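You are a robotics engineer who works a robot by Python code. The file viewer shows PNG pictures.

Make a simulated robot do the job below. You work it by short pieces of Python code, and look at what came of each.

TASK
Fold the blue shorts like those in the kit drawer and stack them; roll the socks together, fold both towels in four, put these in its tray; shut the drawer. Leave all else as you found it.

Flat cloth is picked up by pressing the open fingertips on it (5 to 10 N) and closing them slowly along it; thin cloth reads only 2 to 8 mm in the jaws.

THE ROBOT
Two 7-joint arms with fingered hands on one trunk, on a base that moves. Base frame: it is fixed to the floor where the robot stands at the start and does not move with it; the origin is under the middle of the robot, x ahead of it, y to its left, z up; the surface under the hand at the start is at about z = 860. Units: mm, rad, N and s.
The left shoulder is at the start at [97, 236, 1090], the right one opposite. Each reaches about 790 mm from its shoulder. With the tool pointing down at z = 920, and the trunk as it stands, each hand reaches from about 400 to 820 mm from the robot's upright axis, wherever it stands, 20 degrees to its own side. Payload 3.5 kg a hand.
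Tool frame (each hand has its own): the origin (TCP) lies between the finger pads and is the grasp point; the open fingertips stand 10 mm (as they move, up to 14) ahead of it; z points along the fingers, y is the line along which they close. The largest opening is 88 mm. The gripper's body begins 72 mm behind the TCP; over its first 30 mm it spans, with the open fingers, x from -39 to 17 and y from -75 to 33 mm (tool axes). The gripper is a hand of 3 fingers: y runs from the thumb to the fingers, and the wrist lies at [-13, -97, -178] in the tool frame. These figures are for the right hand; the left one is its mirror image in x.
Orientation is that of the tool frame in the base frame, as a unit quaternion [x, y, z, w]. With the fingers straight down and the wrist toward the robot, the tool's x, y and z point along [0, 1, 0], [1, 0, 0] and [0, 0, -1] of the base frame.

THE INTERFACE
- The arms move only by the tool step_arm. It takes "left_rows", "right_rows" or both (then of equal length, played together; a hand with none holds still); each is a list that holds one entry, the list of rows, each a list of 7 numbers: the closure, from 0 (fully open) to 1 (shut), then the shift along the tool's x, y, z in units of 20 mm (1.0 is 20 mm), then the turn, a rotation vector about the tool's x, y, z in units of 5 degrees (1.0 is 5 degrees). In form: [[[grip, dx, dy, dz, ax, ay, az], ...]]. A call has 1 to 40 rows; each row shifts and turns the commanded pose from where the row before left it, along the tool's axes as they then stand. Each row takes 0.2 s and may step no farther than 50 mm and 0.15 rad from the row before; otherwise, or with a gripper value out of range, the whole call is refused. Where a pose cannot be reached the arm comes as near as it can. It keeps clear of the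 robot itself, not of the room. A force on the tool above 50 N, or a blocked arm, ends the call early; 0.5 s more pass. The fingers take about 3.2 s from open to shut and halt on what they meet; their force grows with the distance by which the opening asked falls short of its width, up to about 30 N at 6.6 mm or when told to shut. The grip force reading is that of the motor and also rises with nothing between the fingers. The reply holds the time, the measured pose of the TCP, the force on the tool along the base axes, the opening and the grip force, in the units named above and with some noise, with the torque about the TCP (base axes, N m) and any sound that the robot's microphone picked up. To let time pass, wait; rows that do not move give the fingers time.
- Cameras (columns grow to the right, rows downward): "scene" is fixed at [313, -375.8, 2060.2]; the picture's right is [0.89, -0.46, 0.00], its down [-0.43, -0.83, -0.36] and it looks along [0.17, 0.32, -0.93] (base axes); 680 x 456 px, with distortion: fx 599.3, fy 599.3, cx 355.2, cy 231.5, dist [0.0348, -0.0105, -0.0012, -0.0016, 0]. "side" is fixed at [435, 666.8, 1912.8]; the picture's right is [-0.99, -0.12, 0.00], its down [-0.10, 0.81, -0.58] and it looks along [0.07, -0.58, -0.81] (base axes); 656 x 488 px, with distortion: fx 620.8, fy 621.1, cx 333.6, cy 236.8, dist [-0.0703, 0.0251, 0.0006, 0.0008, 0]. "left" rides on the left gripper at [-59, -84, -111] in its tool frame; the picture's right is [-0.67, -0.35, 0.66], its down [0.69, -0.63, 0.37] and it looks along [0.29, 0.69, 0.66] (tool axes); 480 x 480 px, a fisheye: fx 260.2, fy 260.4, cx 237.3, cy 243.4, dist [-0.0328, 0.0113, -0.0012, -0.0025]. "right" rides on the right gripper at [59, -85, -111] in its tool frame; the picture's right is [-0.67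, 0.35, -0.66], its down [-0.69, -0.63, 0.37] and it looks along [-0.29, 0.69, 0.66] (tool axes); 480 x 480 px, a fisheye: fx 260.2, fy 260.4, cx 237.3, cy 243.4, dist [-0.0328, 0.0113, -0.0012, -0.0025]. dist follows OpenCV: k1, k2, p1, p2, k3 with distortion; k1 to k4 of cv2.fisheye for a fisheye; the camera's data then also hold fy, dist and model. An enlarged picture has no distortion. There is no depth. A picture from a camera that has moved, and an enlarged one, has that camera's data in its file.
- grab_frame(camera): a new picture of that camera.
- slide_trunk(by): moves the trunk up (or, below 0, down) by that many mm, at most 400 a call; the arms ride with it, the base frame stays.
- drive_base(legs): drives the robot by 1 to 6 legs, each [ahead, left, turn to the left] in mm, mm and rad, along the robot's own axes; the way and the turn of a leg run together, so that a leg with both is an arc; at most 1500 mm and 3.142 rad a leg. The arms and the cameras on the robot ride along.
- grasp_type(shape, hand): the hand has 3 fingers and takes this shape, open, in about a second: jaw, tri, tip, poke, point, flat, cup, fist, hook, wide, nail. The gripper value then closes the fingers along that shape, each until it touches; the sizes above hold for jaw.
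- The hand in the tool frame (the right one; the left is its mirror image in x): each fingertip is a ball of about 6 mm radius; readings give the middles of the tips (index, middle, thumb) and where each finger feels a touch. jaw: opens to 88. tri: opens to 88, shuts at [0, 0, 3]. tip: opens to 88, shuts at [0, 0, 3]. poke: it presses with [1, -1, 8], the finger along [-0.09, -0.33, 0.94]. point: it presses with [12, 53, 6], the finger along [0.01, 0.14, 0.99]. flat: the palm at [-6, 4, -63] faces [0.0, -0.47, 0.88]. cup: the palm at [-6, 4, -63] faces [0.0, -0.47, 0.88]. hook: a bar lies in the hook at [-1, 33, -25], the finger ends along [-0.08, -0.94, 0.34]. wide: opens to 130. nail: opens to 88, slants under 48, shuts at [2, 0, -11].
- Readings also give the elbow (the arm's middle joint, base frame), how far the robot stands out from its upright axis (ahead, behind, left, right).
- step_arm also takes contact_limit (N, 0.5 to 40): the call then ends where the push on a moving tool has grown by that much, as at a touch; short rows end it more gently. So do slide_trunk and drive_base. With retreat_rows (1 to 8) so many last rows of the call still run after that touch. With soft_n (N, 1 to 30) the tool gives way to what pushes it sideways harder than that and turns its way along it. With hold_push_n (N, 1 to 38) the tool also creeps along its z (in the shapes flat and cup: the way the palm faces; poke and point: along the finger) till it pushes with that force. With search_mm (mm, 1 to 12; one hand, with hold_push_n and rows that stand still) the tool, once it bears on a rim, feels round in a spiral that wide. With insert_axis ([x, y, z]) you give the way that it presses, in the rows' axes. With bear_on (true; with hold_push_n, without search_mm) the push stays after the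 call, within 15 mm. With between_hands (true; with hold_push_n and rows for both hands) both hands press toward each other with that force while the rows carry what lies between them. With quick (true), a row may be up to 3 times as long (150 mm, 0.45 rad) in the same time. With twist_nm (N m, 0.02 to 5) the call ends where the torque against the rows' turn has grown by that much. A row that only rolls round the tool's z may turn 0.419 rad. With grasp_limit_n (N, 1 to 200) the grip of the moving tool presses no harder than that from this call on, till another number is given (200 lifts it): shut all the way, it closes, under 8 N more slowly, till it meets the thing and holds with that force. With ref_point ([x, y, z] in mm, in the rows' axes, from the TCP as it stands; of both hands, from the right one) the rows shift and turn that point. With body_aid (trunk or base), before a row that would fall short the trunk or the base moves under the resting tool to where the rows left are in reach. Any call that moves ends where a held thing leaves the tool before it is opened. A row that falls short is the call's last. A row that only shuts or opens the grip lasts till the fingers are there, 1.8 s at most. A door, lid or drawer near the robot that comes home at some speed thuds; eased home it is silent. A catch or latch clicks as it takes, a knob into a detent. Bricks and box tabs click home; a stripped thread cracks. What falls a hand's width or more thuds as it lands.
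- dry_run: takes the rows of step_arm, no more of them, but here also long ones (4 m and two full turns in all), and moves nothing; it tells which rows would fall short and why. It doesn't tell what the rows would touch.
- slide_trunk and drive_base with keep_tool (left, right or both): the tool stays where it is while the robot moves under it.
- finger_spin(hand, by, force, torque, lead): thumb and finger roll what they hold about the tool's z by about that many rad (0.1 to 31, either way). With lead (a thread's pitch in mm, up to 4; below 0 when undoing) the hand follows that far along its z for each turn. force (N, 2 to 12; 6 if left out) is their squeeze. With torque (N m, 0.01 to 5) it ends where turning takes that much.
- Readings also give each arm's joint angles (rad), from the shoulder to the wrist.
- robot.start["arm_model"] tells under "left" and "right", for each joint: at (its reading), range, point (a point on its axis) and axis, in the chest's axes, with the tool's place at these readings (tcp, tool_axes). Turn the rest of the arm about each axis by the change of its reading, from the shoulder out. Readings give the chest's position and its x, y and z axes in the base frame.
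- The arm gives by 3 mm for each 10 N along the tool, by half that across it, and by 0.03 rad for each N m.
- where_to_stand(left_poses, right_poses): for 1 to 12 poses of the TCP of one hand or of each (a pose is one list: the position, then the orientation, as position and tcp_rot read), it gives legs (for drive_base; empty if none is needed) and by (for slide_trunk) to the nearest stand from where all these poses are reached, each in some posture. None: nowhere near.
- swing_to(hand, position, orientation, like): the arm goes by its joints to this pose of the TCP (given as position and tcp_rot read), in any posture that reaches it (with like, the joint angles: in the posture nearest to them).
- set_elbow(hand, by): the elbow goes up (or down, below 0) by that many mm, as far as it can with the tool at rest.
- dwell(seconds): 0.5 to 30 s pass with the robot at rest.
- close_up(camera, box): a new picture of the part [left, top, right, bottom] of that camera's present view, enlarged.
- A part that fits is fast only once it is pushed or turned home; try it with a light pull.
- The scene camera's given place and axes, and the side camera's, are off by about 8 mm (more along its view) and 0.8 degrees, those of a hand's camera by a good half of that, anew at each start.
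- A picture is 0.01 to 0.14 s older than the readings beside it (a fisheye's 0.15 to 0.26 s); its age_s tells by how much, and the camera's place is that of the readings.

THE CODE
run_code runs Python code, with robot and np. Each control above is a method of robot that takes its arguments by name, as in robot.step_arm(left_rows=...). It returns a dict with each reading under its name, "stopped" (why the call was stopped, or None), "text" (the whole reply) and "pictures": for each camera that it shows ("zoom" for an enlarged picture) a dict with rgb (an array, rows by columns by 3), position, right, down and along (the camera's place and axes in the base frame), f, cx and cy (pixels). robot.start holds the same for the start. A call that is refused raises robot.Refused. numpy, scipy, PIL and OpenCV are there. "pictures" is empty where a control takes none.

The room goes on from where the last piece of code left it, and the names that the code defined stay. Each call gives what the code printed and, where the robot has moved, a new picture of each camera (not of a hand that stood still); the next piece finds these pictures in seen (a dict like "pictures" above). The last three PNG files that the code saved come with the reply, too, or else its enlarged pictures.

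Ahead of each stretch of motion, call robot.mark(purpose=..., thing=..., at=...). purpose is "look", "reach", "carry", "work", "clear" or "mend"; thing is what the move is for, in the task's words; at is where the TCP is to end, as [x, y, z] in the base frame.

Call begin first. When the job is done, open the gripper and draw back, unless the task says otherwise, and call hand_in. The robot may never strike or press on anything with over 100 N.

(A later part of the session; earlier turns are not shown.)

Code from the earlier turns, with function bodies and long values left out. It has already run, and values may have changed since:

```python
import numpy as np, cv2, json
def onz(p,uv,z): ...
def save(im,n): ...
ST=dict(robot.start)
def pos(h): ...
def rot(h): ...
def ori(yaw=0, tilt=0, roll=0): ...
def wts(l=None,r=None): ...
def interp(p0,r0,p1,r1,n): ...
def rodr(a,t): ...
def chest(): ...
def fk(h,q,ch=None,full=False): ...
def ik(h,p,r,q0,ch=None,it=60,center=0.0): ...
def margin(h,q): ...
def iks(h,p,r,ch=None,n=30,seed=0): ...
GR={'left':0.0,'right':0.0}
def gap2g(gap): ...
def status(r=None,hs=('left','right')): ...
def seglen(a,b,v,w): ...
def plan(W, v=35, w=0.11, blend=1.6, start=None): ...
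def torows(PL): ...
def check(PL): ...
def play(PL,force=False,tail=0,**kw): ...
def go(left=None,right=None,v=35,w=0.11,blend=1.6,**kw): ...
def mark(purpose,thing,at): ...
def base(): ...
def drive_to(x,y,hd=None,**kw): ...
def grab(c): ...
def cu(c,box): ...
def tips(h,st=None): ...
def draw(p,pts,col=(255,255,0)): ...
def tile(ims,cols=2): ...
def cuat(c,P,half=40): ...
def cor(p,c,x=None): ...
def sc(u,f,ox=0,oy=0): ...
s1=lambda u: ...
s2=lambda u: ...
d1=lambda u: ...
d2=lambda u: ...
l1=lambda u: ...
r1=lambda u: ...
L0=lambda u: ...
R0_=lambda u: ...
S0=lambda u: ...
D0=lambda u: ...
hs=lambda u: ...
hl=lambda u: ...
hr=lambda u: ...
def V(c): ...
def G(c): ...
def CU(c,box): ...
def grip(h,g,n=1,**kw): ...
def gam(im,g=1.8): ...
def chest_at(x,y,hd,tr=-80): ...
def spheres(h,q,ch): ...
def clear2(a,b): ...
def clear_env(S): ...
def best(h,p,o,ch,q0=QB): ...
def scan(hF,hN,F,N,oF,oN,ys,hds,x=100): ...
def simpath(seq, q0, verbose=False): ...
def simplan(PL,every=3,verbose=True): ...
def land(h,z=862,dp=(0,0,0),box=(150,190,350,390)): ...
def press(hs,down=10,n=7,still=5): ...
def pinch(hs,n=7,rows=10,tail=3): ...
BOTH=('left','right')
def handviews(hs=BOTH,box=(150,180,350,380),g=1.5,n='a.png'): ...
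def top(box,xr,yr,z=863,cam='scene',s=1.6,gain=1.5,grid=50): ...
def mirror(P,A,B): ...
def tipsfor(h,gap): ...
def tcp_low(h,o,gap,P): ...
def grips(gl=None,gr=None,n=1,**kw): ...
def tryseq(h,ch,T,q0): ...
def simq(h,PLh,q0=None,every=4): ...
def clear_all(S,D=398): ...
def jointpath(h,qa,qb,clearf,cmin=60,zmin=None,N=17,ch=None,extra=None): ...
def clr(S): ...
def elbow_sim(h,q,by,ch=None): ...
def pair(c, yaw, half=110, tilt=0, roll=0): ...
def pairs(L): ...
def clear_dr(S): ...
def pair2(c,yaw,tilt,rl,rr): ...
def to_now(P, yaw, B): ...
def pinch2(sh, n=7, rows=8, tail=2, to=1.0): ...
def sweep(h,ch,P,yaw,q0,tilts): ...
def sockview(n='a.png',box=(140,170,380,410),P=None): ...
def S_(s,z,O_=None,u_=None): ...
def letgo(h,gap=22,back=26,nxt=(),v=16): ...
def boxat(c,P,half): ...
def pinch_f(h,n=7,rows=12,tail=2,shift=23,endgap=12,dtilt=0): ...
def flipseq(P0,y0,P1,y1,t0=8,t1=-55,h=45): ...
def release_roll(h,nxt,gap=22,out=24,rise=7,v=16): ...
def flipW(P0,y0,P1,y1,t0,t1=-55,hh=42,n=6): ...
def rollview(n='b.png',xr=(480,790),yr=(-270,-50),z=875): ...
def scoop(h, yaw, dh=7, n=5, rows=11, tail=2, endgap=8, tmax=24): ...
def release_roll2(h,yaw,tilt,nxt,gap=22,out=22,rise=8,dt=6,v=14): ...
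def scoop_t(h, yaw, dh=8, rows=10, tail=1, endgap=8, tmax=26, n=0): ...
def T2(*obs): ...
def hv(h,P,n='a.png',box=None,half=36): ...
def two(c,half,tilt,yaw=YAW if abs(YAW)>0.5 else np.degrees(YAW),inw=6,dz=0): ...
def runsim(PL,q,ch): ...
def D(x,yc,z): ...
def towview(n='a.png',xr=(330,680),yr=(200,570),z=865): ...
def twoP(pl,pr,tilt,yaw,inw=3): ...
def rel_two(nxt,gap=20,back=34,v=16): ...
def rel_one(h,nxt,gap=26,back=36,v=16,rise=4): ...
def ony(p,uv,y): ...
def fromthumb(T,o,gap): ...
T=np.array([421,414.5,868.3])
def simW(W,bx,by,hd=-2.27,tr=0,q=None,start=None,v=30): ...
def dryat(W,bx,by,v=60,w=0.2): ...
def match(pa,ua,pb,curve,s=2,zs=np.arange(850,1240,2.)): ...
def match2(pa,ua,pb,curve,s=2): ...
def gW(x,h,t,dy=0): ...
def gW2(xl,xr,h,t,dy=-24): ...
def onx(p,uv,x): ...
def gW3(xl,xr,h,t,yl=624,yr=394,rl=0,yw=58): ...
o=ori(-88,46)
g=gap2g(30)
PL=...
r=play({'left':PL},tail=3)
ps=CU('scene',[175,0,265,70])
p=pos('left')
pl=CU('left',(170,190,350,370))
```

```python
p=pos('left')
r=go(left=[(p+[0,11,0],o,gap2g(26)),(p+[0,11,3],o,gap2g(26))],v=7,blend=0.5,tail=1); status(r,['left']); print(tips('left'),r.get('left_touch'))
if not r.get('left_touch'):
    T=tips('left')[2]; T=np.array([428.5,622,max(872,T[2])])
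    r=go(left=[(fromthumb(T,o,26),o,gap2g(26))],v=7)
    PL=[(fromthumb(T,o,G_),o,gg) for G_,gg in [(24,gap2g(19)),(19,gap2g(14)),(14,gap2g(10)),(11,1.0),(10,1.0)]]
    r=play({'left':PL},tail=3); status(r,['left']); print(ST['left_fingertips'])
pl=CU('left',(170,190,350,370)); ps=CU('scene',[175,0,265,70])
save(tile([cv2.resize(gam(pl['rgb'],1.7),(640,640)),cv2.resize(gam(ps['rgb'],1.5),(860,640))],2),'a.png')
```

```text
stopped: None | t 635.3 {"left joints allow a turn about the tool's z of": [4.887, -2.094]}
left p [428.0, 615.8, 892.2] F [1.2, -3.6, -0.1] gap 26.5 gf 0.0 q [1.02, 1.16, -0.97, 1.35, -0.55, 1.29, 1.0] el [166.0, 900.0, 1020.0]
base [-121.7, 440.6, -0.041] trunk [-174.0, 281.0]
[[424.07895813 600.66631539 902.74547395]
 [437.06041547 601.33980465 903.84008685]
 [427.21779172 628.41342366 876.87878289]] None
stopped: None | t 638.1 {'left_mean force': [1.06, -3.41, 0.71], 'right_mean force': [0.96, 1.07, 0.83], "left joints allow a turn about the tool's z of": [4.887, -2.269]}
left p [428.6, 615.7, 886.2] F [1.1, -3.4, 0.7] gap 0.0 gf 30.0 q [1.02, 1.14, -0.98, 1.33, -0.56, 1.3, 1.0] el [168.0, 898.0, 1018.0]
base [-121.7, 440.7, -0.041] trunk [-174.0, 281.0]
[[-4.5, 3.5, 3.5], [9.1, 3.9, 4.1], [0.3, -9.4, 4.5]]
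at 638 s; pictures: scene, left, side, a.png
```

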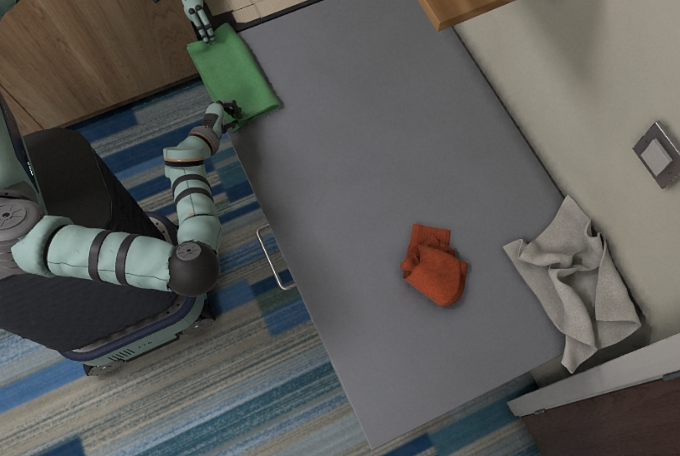

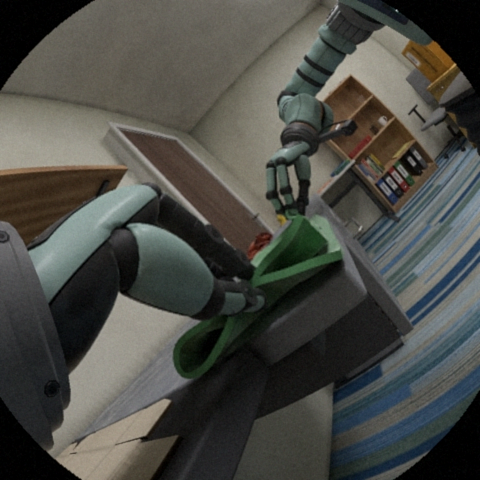

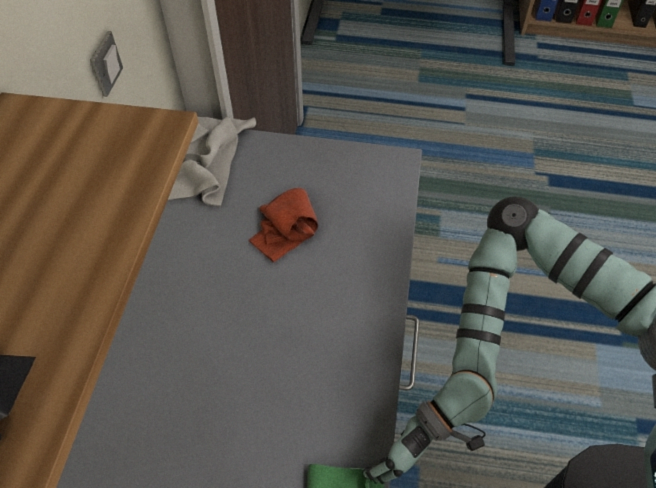

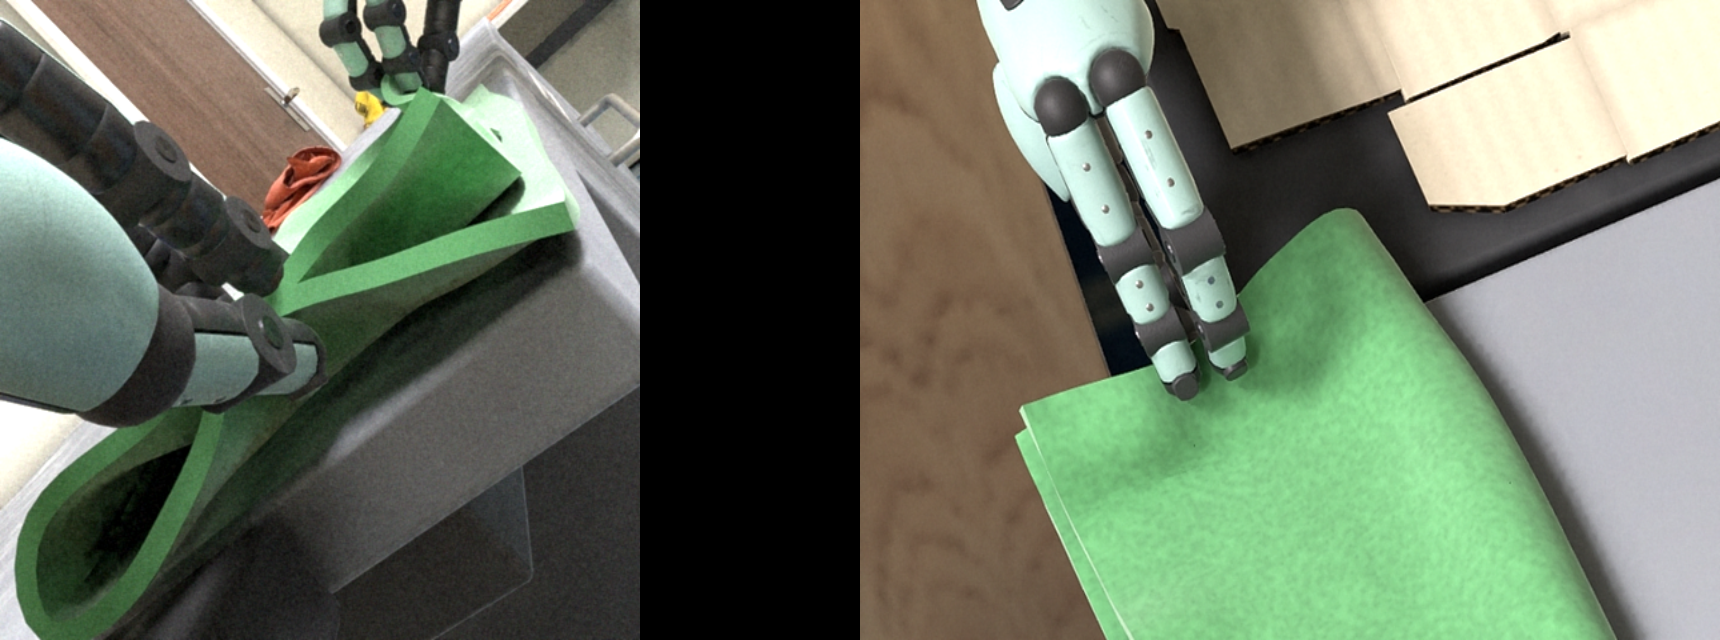

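```python
p=pos('right'); o=rot('right'); tg=p+[-14,-42,4]
mark('clear','green towel',tg)
r=go(right=[(tg,o,GR['right'])],v=9,contact_limit=7,tail=1); status(r,BOTH)
ps=CU('scene',[170,15,290,150]); save(cv2.resize(gam(ps['rgb'],1.5),None,fx=2,fy=2),'a.png')
```

```text
stopped: None | t 640.8 {"right joints allow a turn about the tool's z of": [2.443, -3.316]}
left p [428.6, 615.4, 886.2] F [1.0, -3.9, 0.7] gap 0.0 gf 30.4 q [1.02, 1.14, -0.98, 1.33, -0.56, 1.3, 1.0] el [168.0, 898.0, 1017.0]
right p [383.4, 341.9, 890.9] F [0.8, 3.0, 0.5] gap 9.2 gf 0.0 q [1.51, 1.22, -1.62, 2.26, 0.06, -0.75, 1.52] el [165.0, -21.0, 1108.0]
base [-121.7, 440.7, -0.041] trunk [-174.0, 281.0]
at 641 s; pictures: scene, right, side, a.png
```

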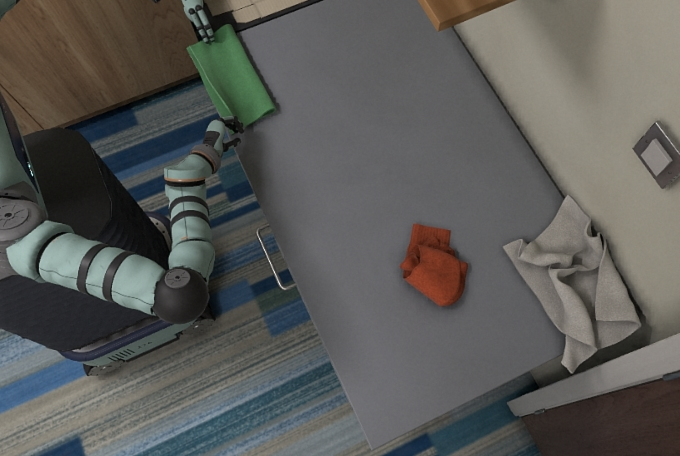

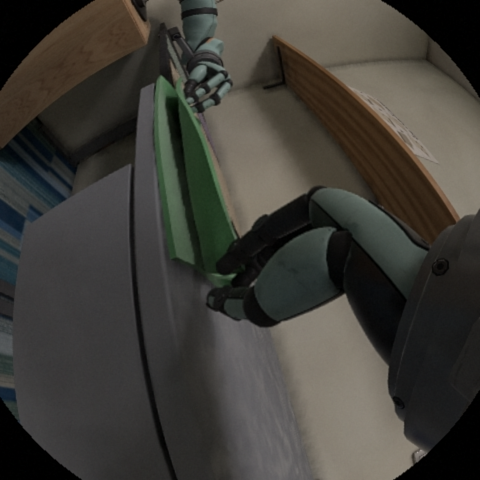

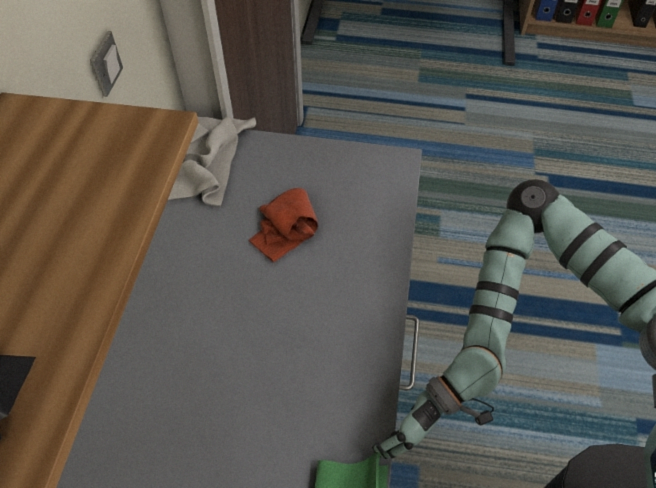

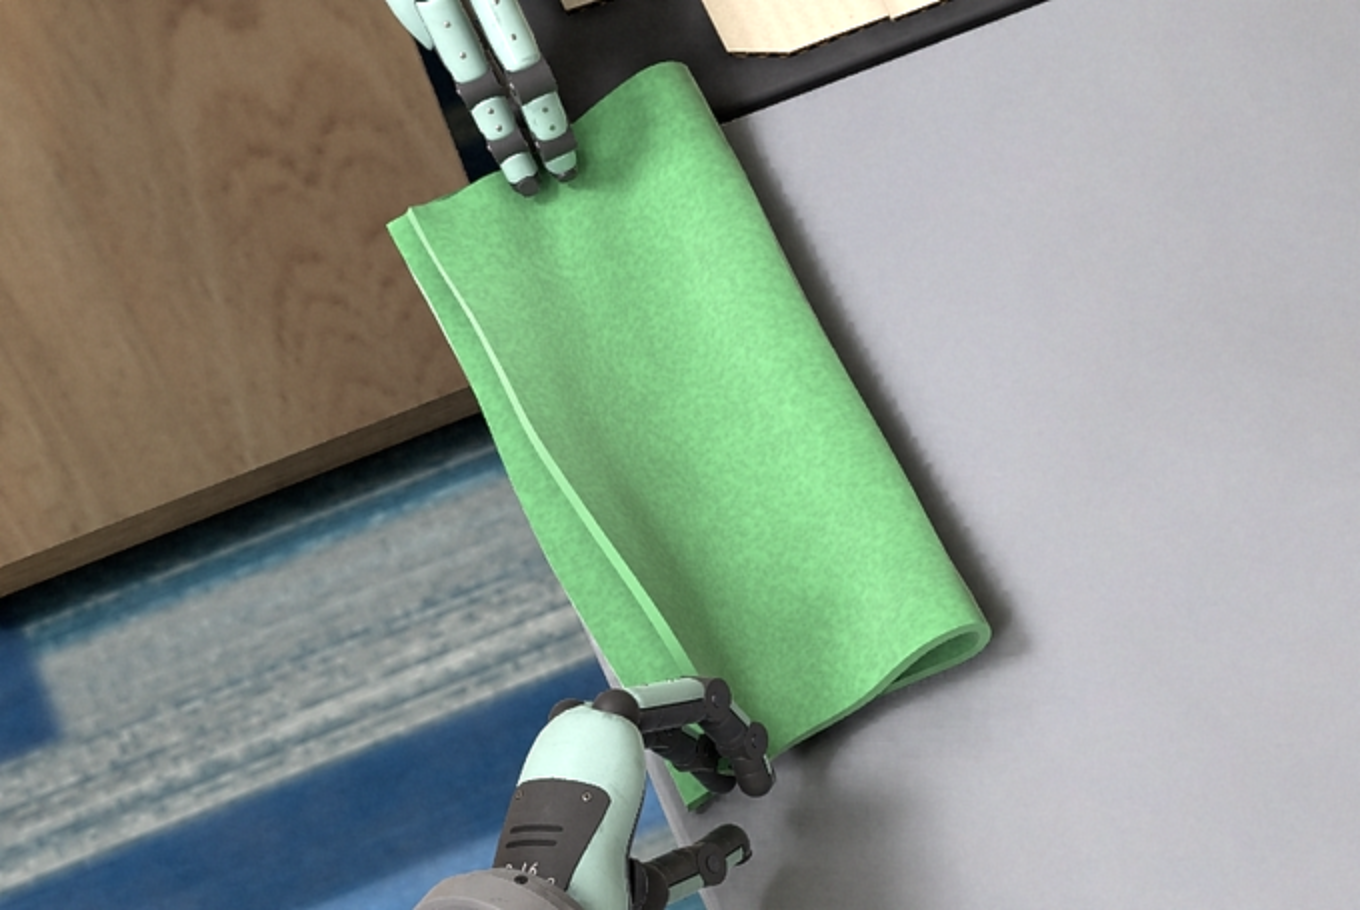

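```python
p=pos('right'); tg=p+[-6,-16,0]
r=go(right=[(tg,o,GR['right'])],v=6,contact_limit=8,tail=1); status(r,BOTH)
ps=CU('scene',[170,15,290,150]); save(cv2.resize(gam(ps['rgb'],1.5),None,fx=2,fy=2),'a.png')
```

```text
stopped: None | t 642.2 {"right joints allow a turn about the tool's z of": [2.443, -3.491]}
left p [428.6, 615.4, 886.3] F [1.0, -3.5, 0.7] gap 0.0 gf 29.7 q [1.02, 1.14, -0.98, 1.33, -0.56, 1.3, 1.0] el [168.0, 898.0, 1018.0]
right p [377.8, 325.8, 891.8] F [1.0, 2.6, 0.1] gap 8.2 gf 0.0 q [1.48, 1.28, -1.61, 2.29, 0.02, -0.71, 1.51] el [150.0, -33.0, 1111.0]
base [-121.7, 440.7, -0.041] trunk [-174.0, 281.0]
at 642 s; pictures: scene, right, side, a.png
```

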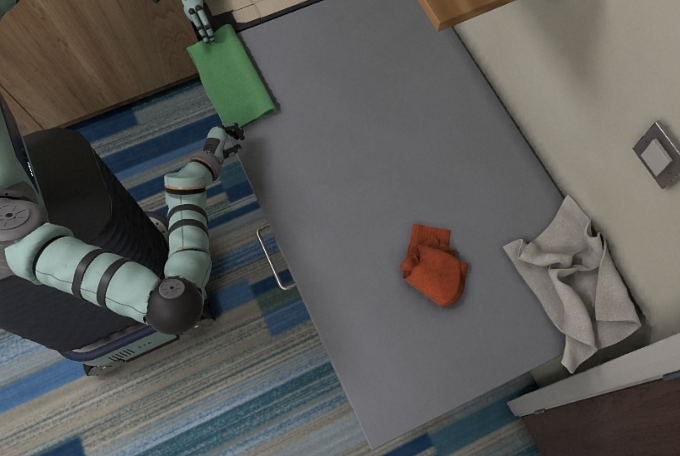

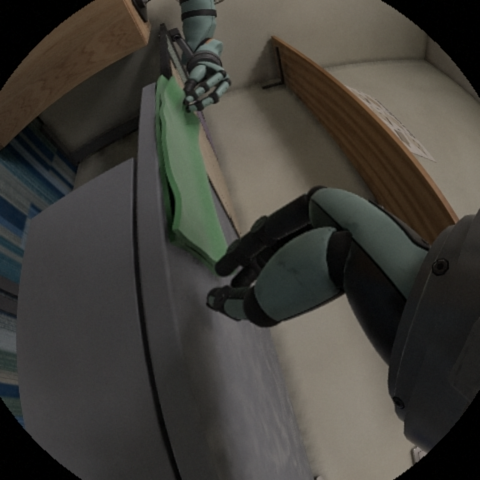

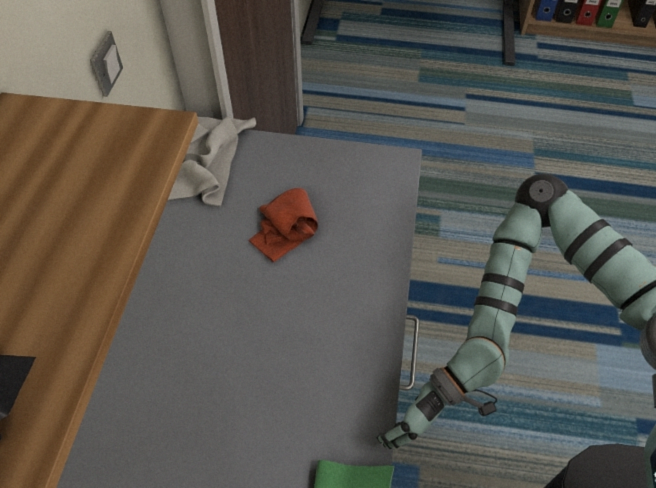

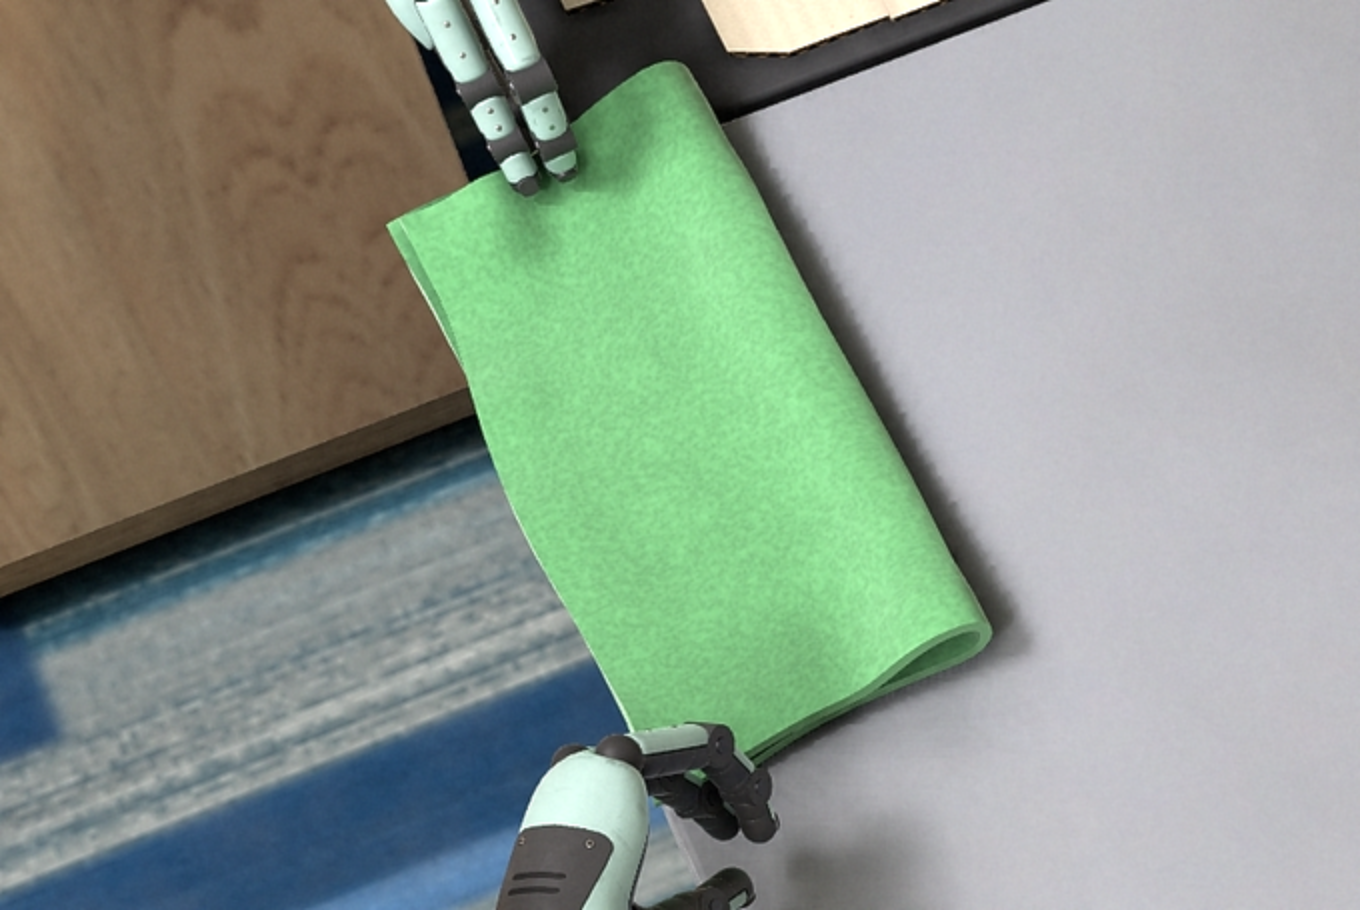

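```python
gR=gap2g(9); oR=ori(72,39)
mark('work','green towel',(472,478,883))
PL=plan({'right':[((395,335,925),ori(62,32,-15),gR),((455,440,925),oR,gR),((472,478,896),oR,gR),((473,479,882.5),oR,gR)]},24,0.11); print(check(PL),simplan(PL,verbose=False))
r=play(PL); status(r,['right'])
def arc(a,R=119,yc=494,zc=870): return np.array([428.5,yc+R*np.cos(np.radians(a)),zc+R*np.sin(np.radians(a))])
PL=plan({'left':[(arc(28),ori(-89,38),1.0),(arc(52),ori(-89,24),1.0),(arc(76,116),ori(-89,8),1.0)]},17,0.11); print(check(PL),simplan(PL,verbose=False))
mark('work','green towel',arc(76))
r=play(PL,tail=1); status(r,BOTH)
ps=CU('scene',[170,0,300,140]); save(tile([cv2.resize(gam(ps['rgb'],1.5),(950,640)),cv2.resize(gam(G('right')['rgb'],1.5),(640,640))],2),'a.png')
```

```text
['every row is in reach'] [131.41  31.29   0.25]
stopped: None | t 645.1 {"right joints allow a turn about the tool's z of": [2.269, -1.396]}
right p [472.1, 479.9, 882.2] F [-0.6, 0.4, 2.6] gap 8.8 gf 0.2 q [1.45, 0.72, -1.4, 1.38, -0.21, 0.36, 1.38] el [237.0, 92.0, 1039.0]
base [-121.7, 440.6, -0.041] trunk [-174.0, 281.0]
['every row is in reach'] [74.05 25.94  0.95]
stopped: None | t 647.6 {"left joints allow a turn about the tool's z of": [5.411, -0.524]}
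left p [428.7, 521.2, 982.4] F [1.2, 1.4, -0.2] gap 0.0 gf 29.9 q [1.73, 1.12, -1.37, 1.57, -1.12, 1.12, 1.95] el [227.0, 841.0, 1155.0]
right p [472.1, 479.6, 882.2] F [-0.7, 1.2, 3.3] gap 8.8 gf 0.0 q [1.45, 0.72, -1.4, 1.38, -0.21, 0.36, 1.39] el [237.0, 92.0, 1040.0]
base [-121.7, 440.7, -0.041] trunk [-174.0, 281.0]
at 648 s; pictures: scene, right, left, side, a.png
```

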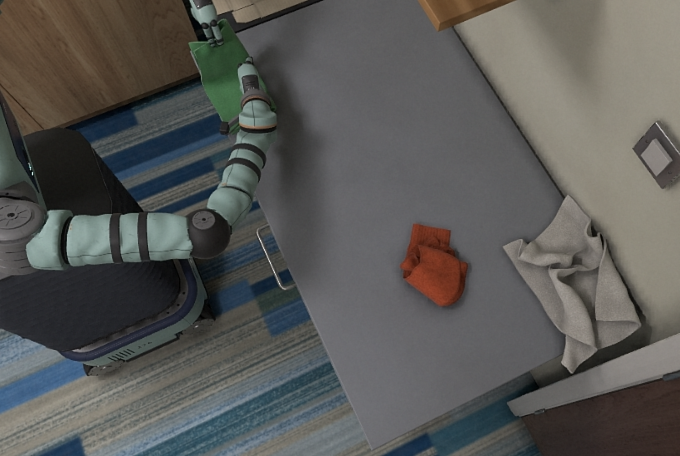

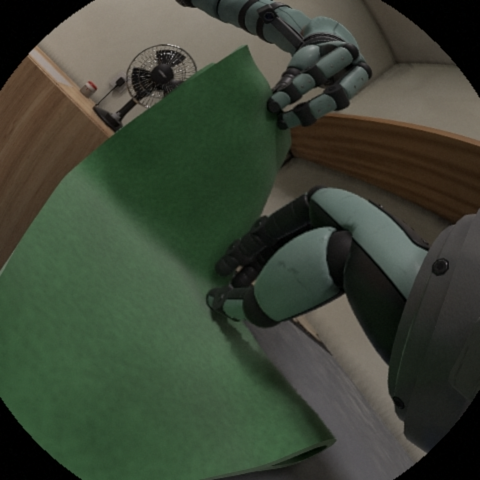

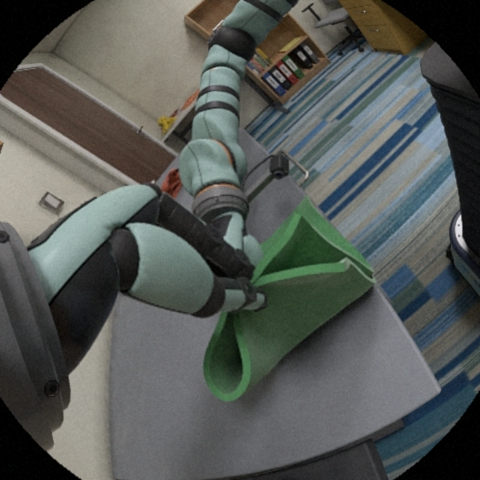

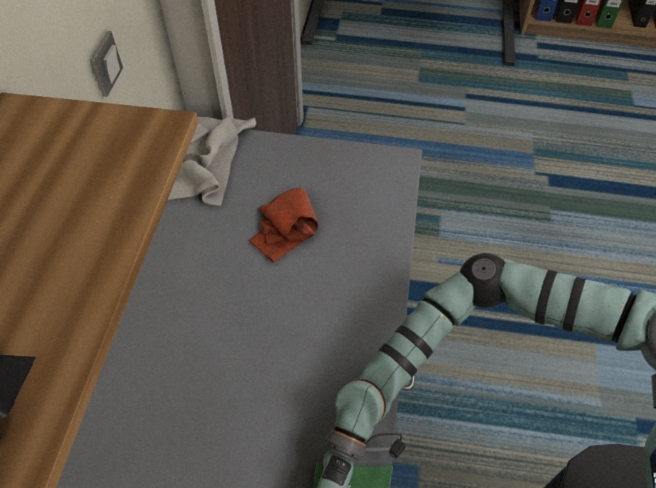

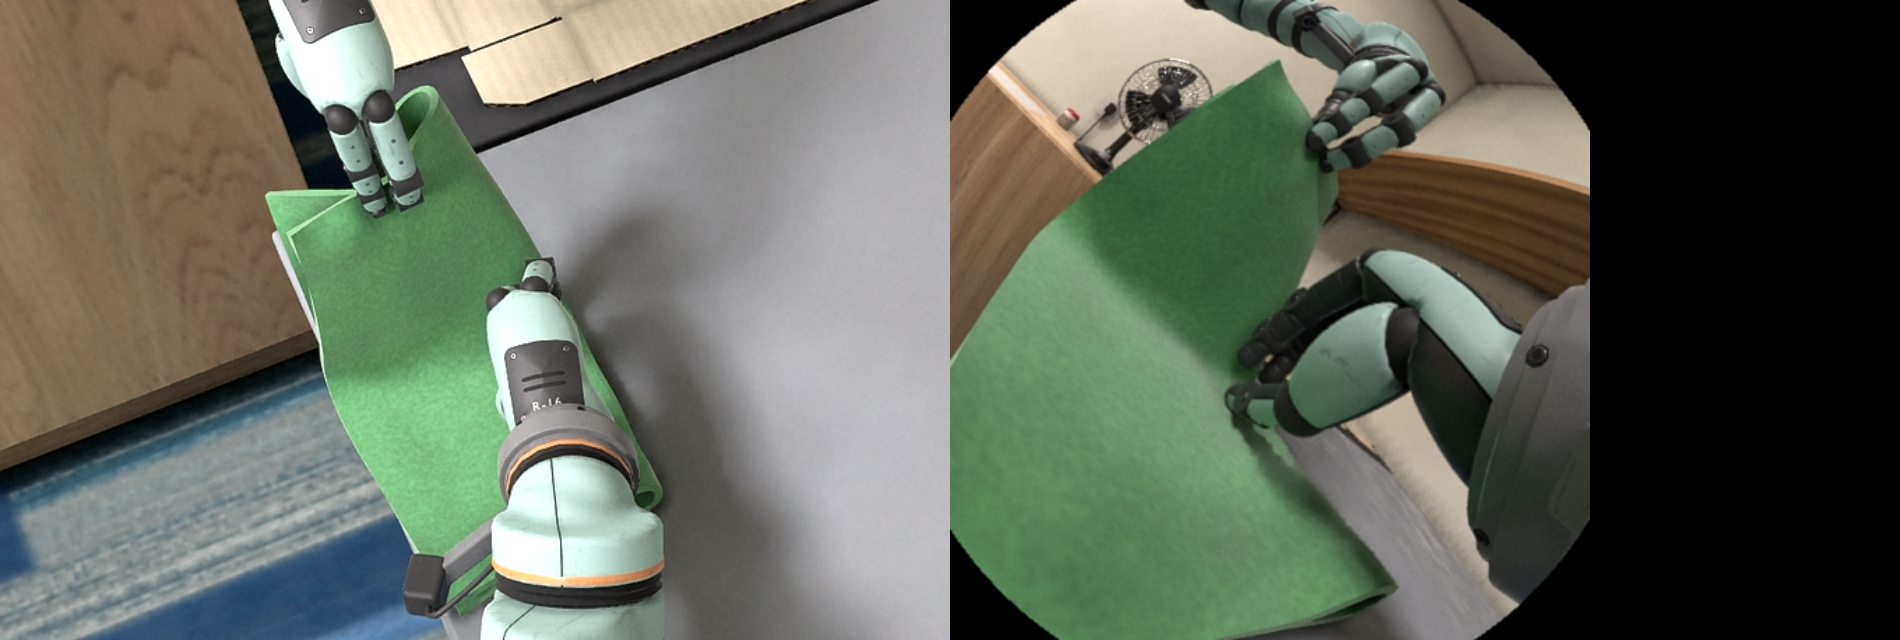

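```python
WL=[(arc(80,115),ori(-89,5),1.0),(arc(98,110),ori(-89,-6),1.0),(arc(122,106),ori(-89,-20),1.0),(arc(146,106),ori(-89,-33),1.0),((428.5,390,907),ori(-89,-42),1.0)]
WR=[((472,455,910),ori(72,38),gR),((470,380,945),ori(62,32),gR),((470,300,975),ori(45,25),gap2g(20)),((470,240,990),ori(30,20),gap2g(30)),((470,200,1000),ori(20,18),gap2g(30))]
PL=plan({'left':WL,'right':WR},24,0.11); print(len(PL['left']),check(PL),simplan(PL,verbose=False))
mark('work','green towel',WL[-1][0])
r=play(PL,tail=1); status(r,BOTH)
ps=CU('scene',[185,35,305,150]); save(tile([cv2.resize(gam(ps['rgb'],1.5),(950,640)),cv2.resize(gam(G('left')['rgb'],1.5),(640,640))],2),'a.png')
```

```text
15 ['every row is in reach'] [63.16 37.24  0.02]
stopped: None | t 652.5 {"left joints allow a turn about the tool's z of": [0.175, -0.524], "right joints allow a turn about the tool's z of": [1.047, 0.0]}
left p [427.5, 391.3, 906.2] F [1.6, 2.0, 0.9] gap 0.0 gf 29.9 q [2.08, 0.2, -1.86, 0.85, -1.51, 1.65, 2.07] el [259.0, 564.0, 1165.9]
right p [469.7, 199.9, 1000.3] F [0.9, -0.2, 0.3] gap 28.2 gf 0.1 q [2.56, 1.23, -2.56, 1.93, 0.67, -0.24, 1.75] el [117.0, 23.0, 1295.0]
base [-121.7, 440.7, -0.041] trunk [-174.0, 281.0]
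at 653 s; pictures: scene, right, left, side, a.png
```

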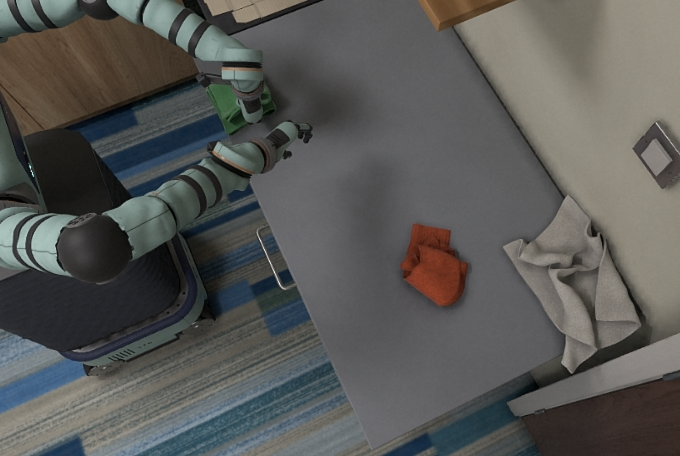

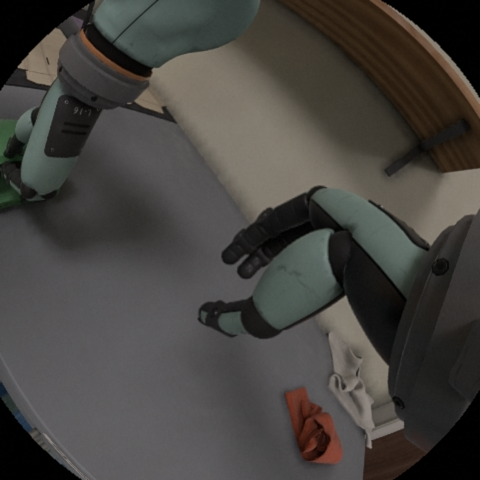

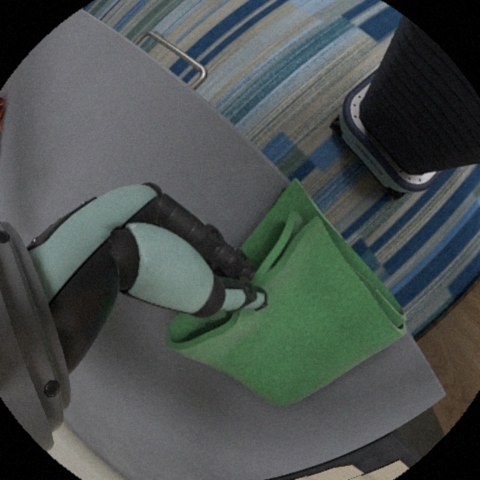

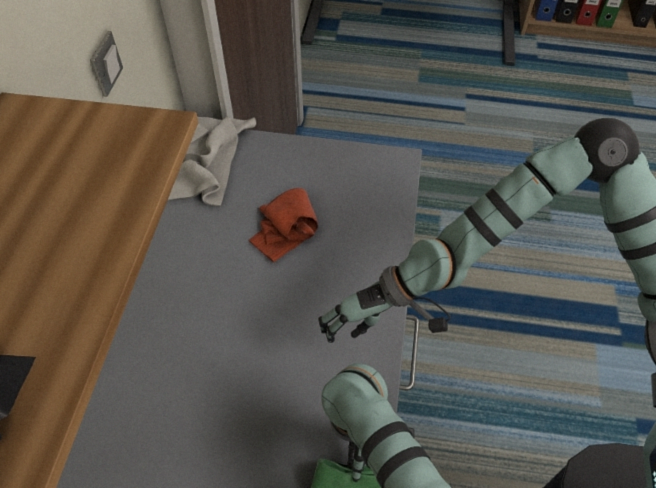

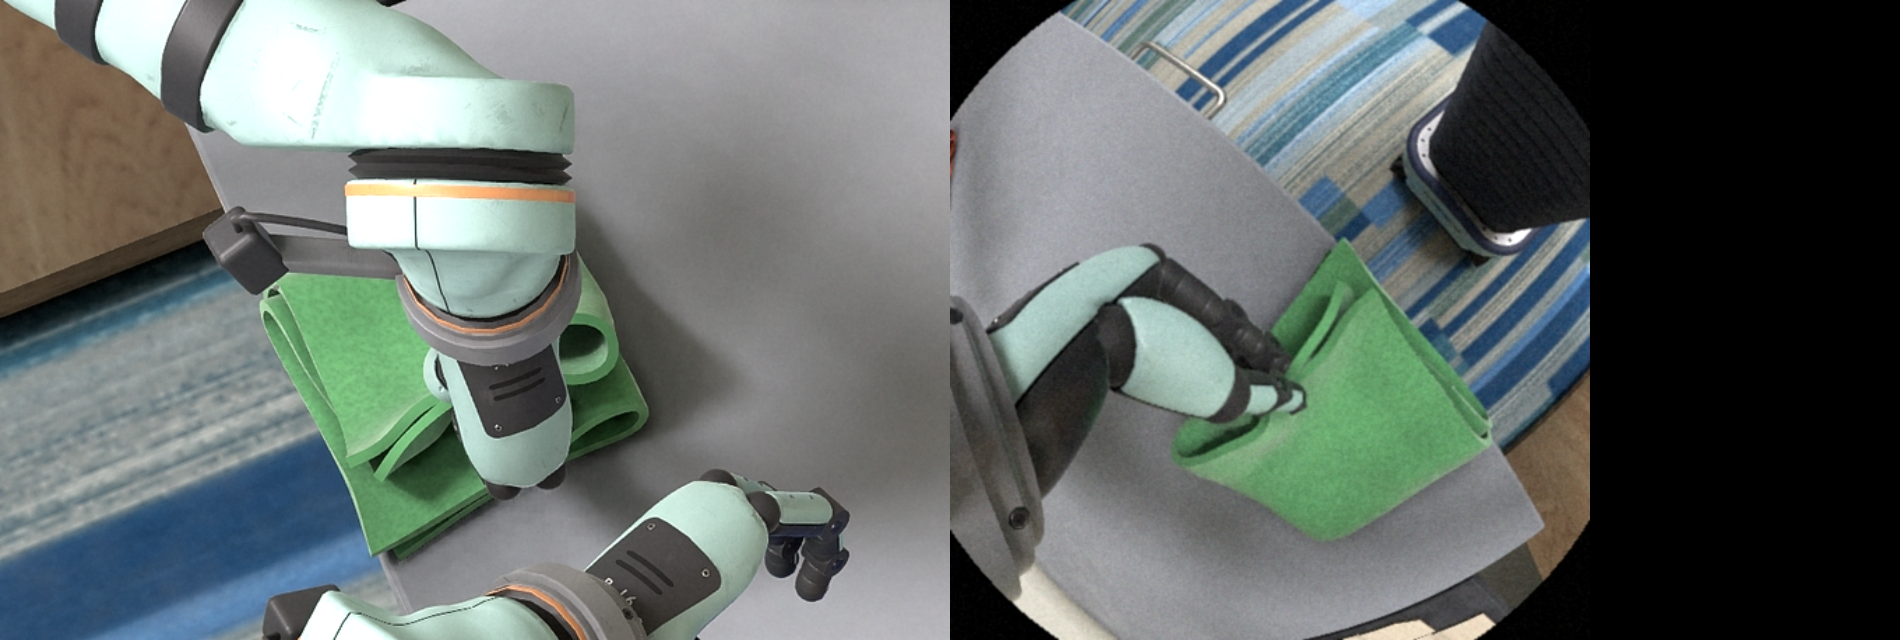

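```python
pl=CU('left',(150,160,420,420)); ps=CU('scene',[195,65,290,145])
save(cv2.resize(gam(pl['rgb'],1.6),None,fx=2,fy=2),'a.png'); save(cv2.resize(gam(ps['rgb'],1.5),None,fx=2,fy=2),'b.png')
```

```text
at 653 s; pictures: a.png, b.png
```

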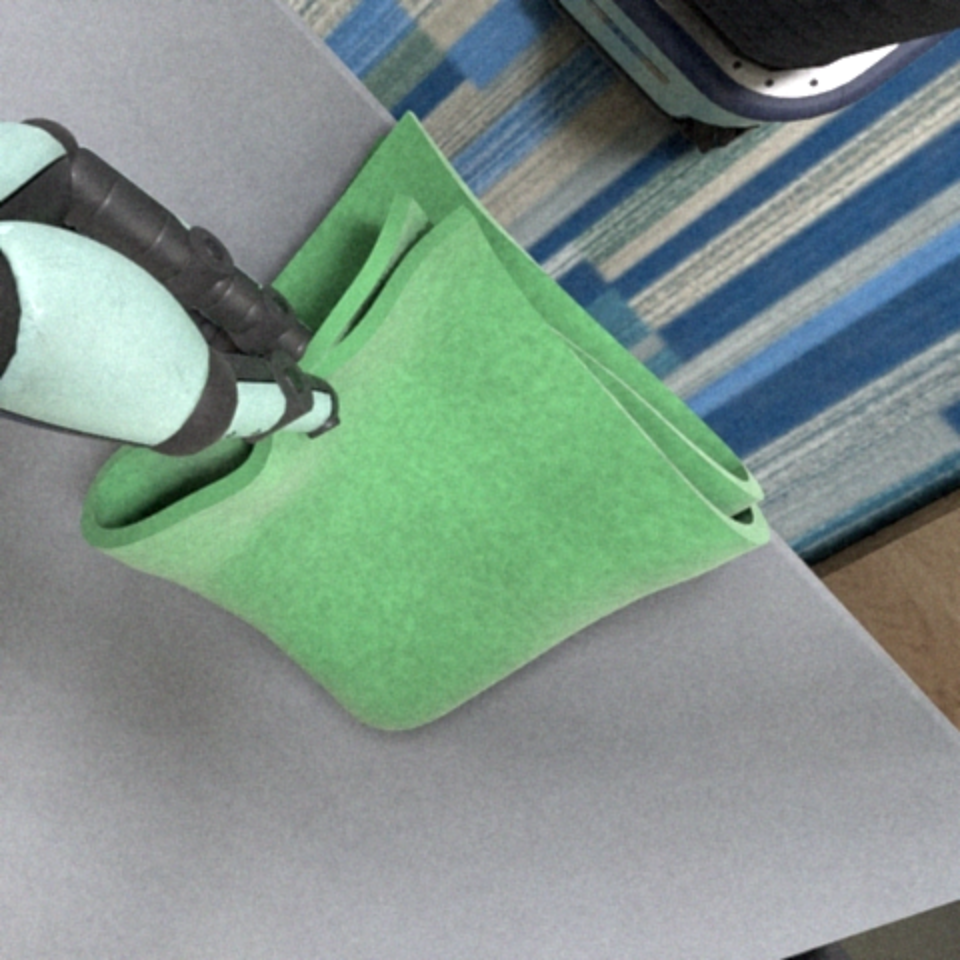

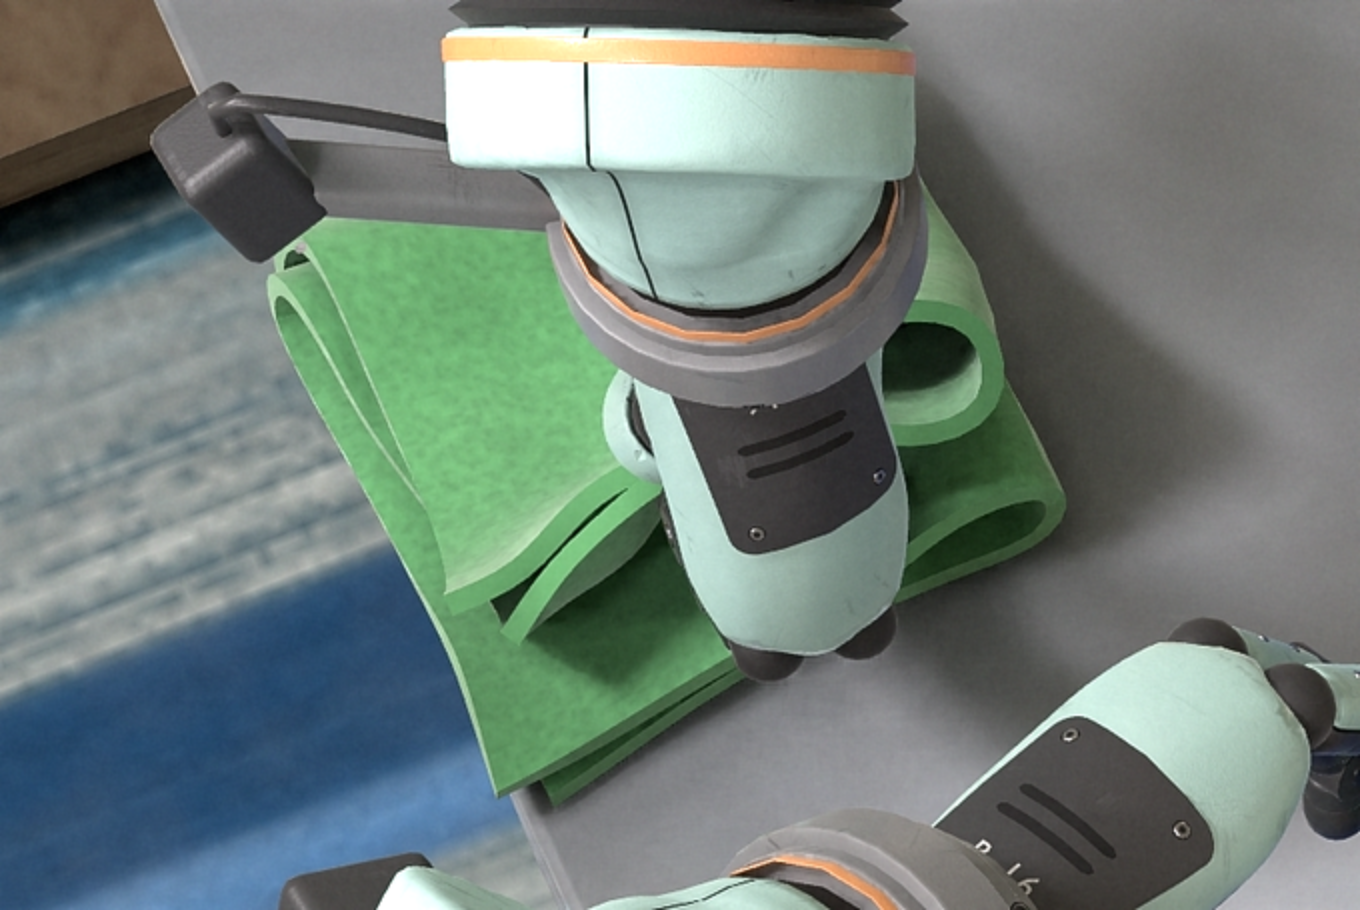

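```python
for n,a,b in [('3rd',(410,112),(497,793)),('2nd',(408,197),(512,638)),('top',(463,207),(448,603)),('inner spine',(764,495),(270,285)),('bulb end',(85,520),(1000,350))]: print(n,T2((pl,a,2),(ps,b,2)))
print('bottom',onz(ps,np.array((556,803))/2,863).round(),'low bulb',onz(ps,np.array((1066,505))/2,871).round(),'far spine',onz(pl,np.array((395,730))/2,872).round(),'near spine',onz(pl,np.array((770,540))/2,872).round())
```

```text
3rd (array([366.1, 367.3, 868.5]), [1.0, 1.0])
2nd (array([381. , 382.8, 892.6]), [0.6, 0.6])
top (array([373.3, 392.8, 897.2]), [1.1, 1.1])
inner spine (array([372.3, 519. , 840.2]), [0.3, 0.3])
bulb end (array([489.9, 384.2, 915.2]), [1.3, 1.3])
bottom [375. 363. 863.] low bulb [492. 373. 871.] far spine [498. 499. 872.] near spine [379. 508. 872.]
at 653 s; pictures: none, as the robot has not moved
```

```python
tg=np.array([426,374,888.])
PL=plan({'left':[((427,378,899),ori(-89,-45),1.0),(tg,ori(-89,-48),1.0)]},8,0.11); print(check(PL))
mark('work','green towel',tg)
r=play(PL,tail=1); status(r,['left'])
pl=CU('left',(150,160,420,420)); ps=CU('scene',[195,65,290,145])
save(tile([cv2.resize(gam(ps['rgb'],1.5),(950,640)),cv2.resize(gam(pl['rgb'],1.5),(640,640))],2),'a.png')
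```

```text
['every row is in reach']
stopped: None | t 655.0 {"left joints allow a turn about the tool's z of": [0.0, -0.698]}
left p [426.8, 373.5, 888.6] F [0.7, 4.0, 1.4] gap 0.0 gf 30.0 q [1.97, -0.0, -1.73, 0.52, -1.82, 1.89, 1.91] el [241.0, 516.0, 1118.0]
base [-121.7, 440.7, -0.041] trunk [-174.0, 281.0]
at 655 s; pictures: scene, left, side, a.png
```

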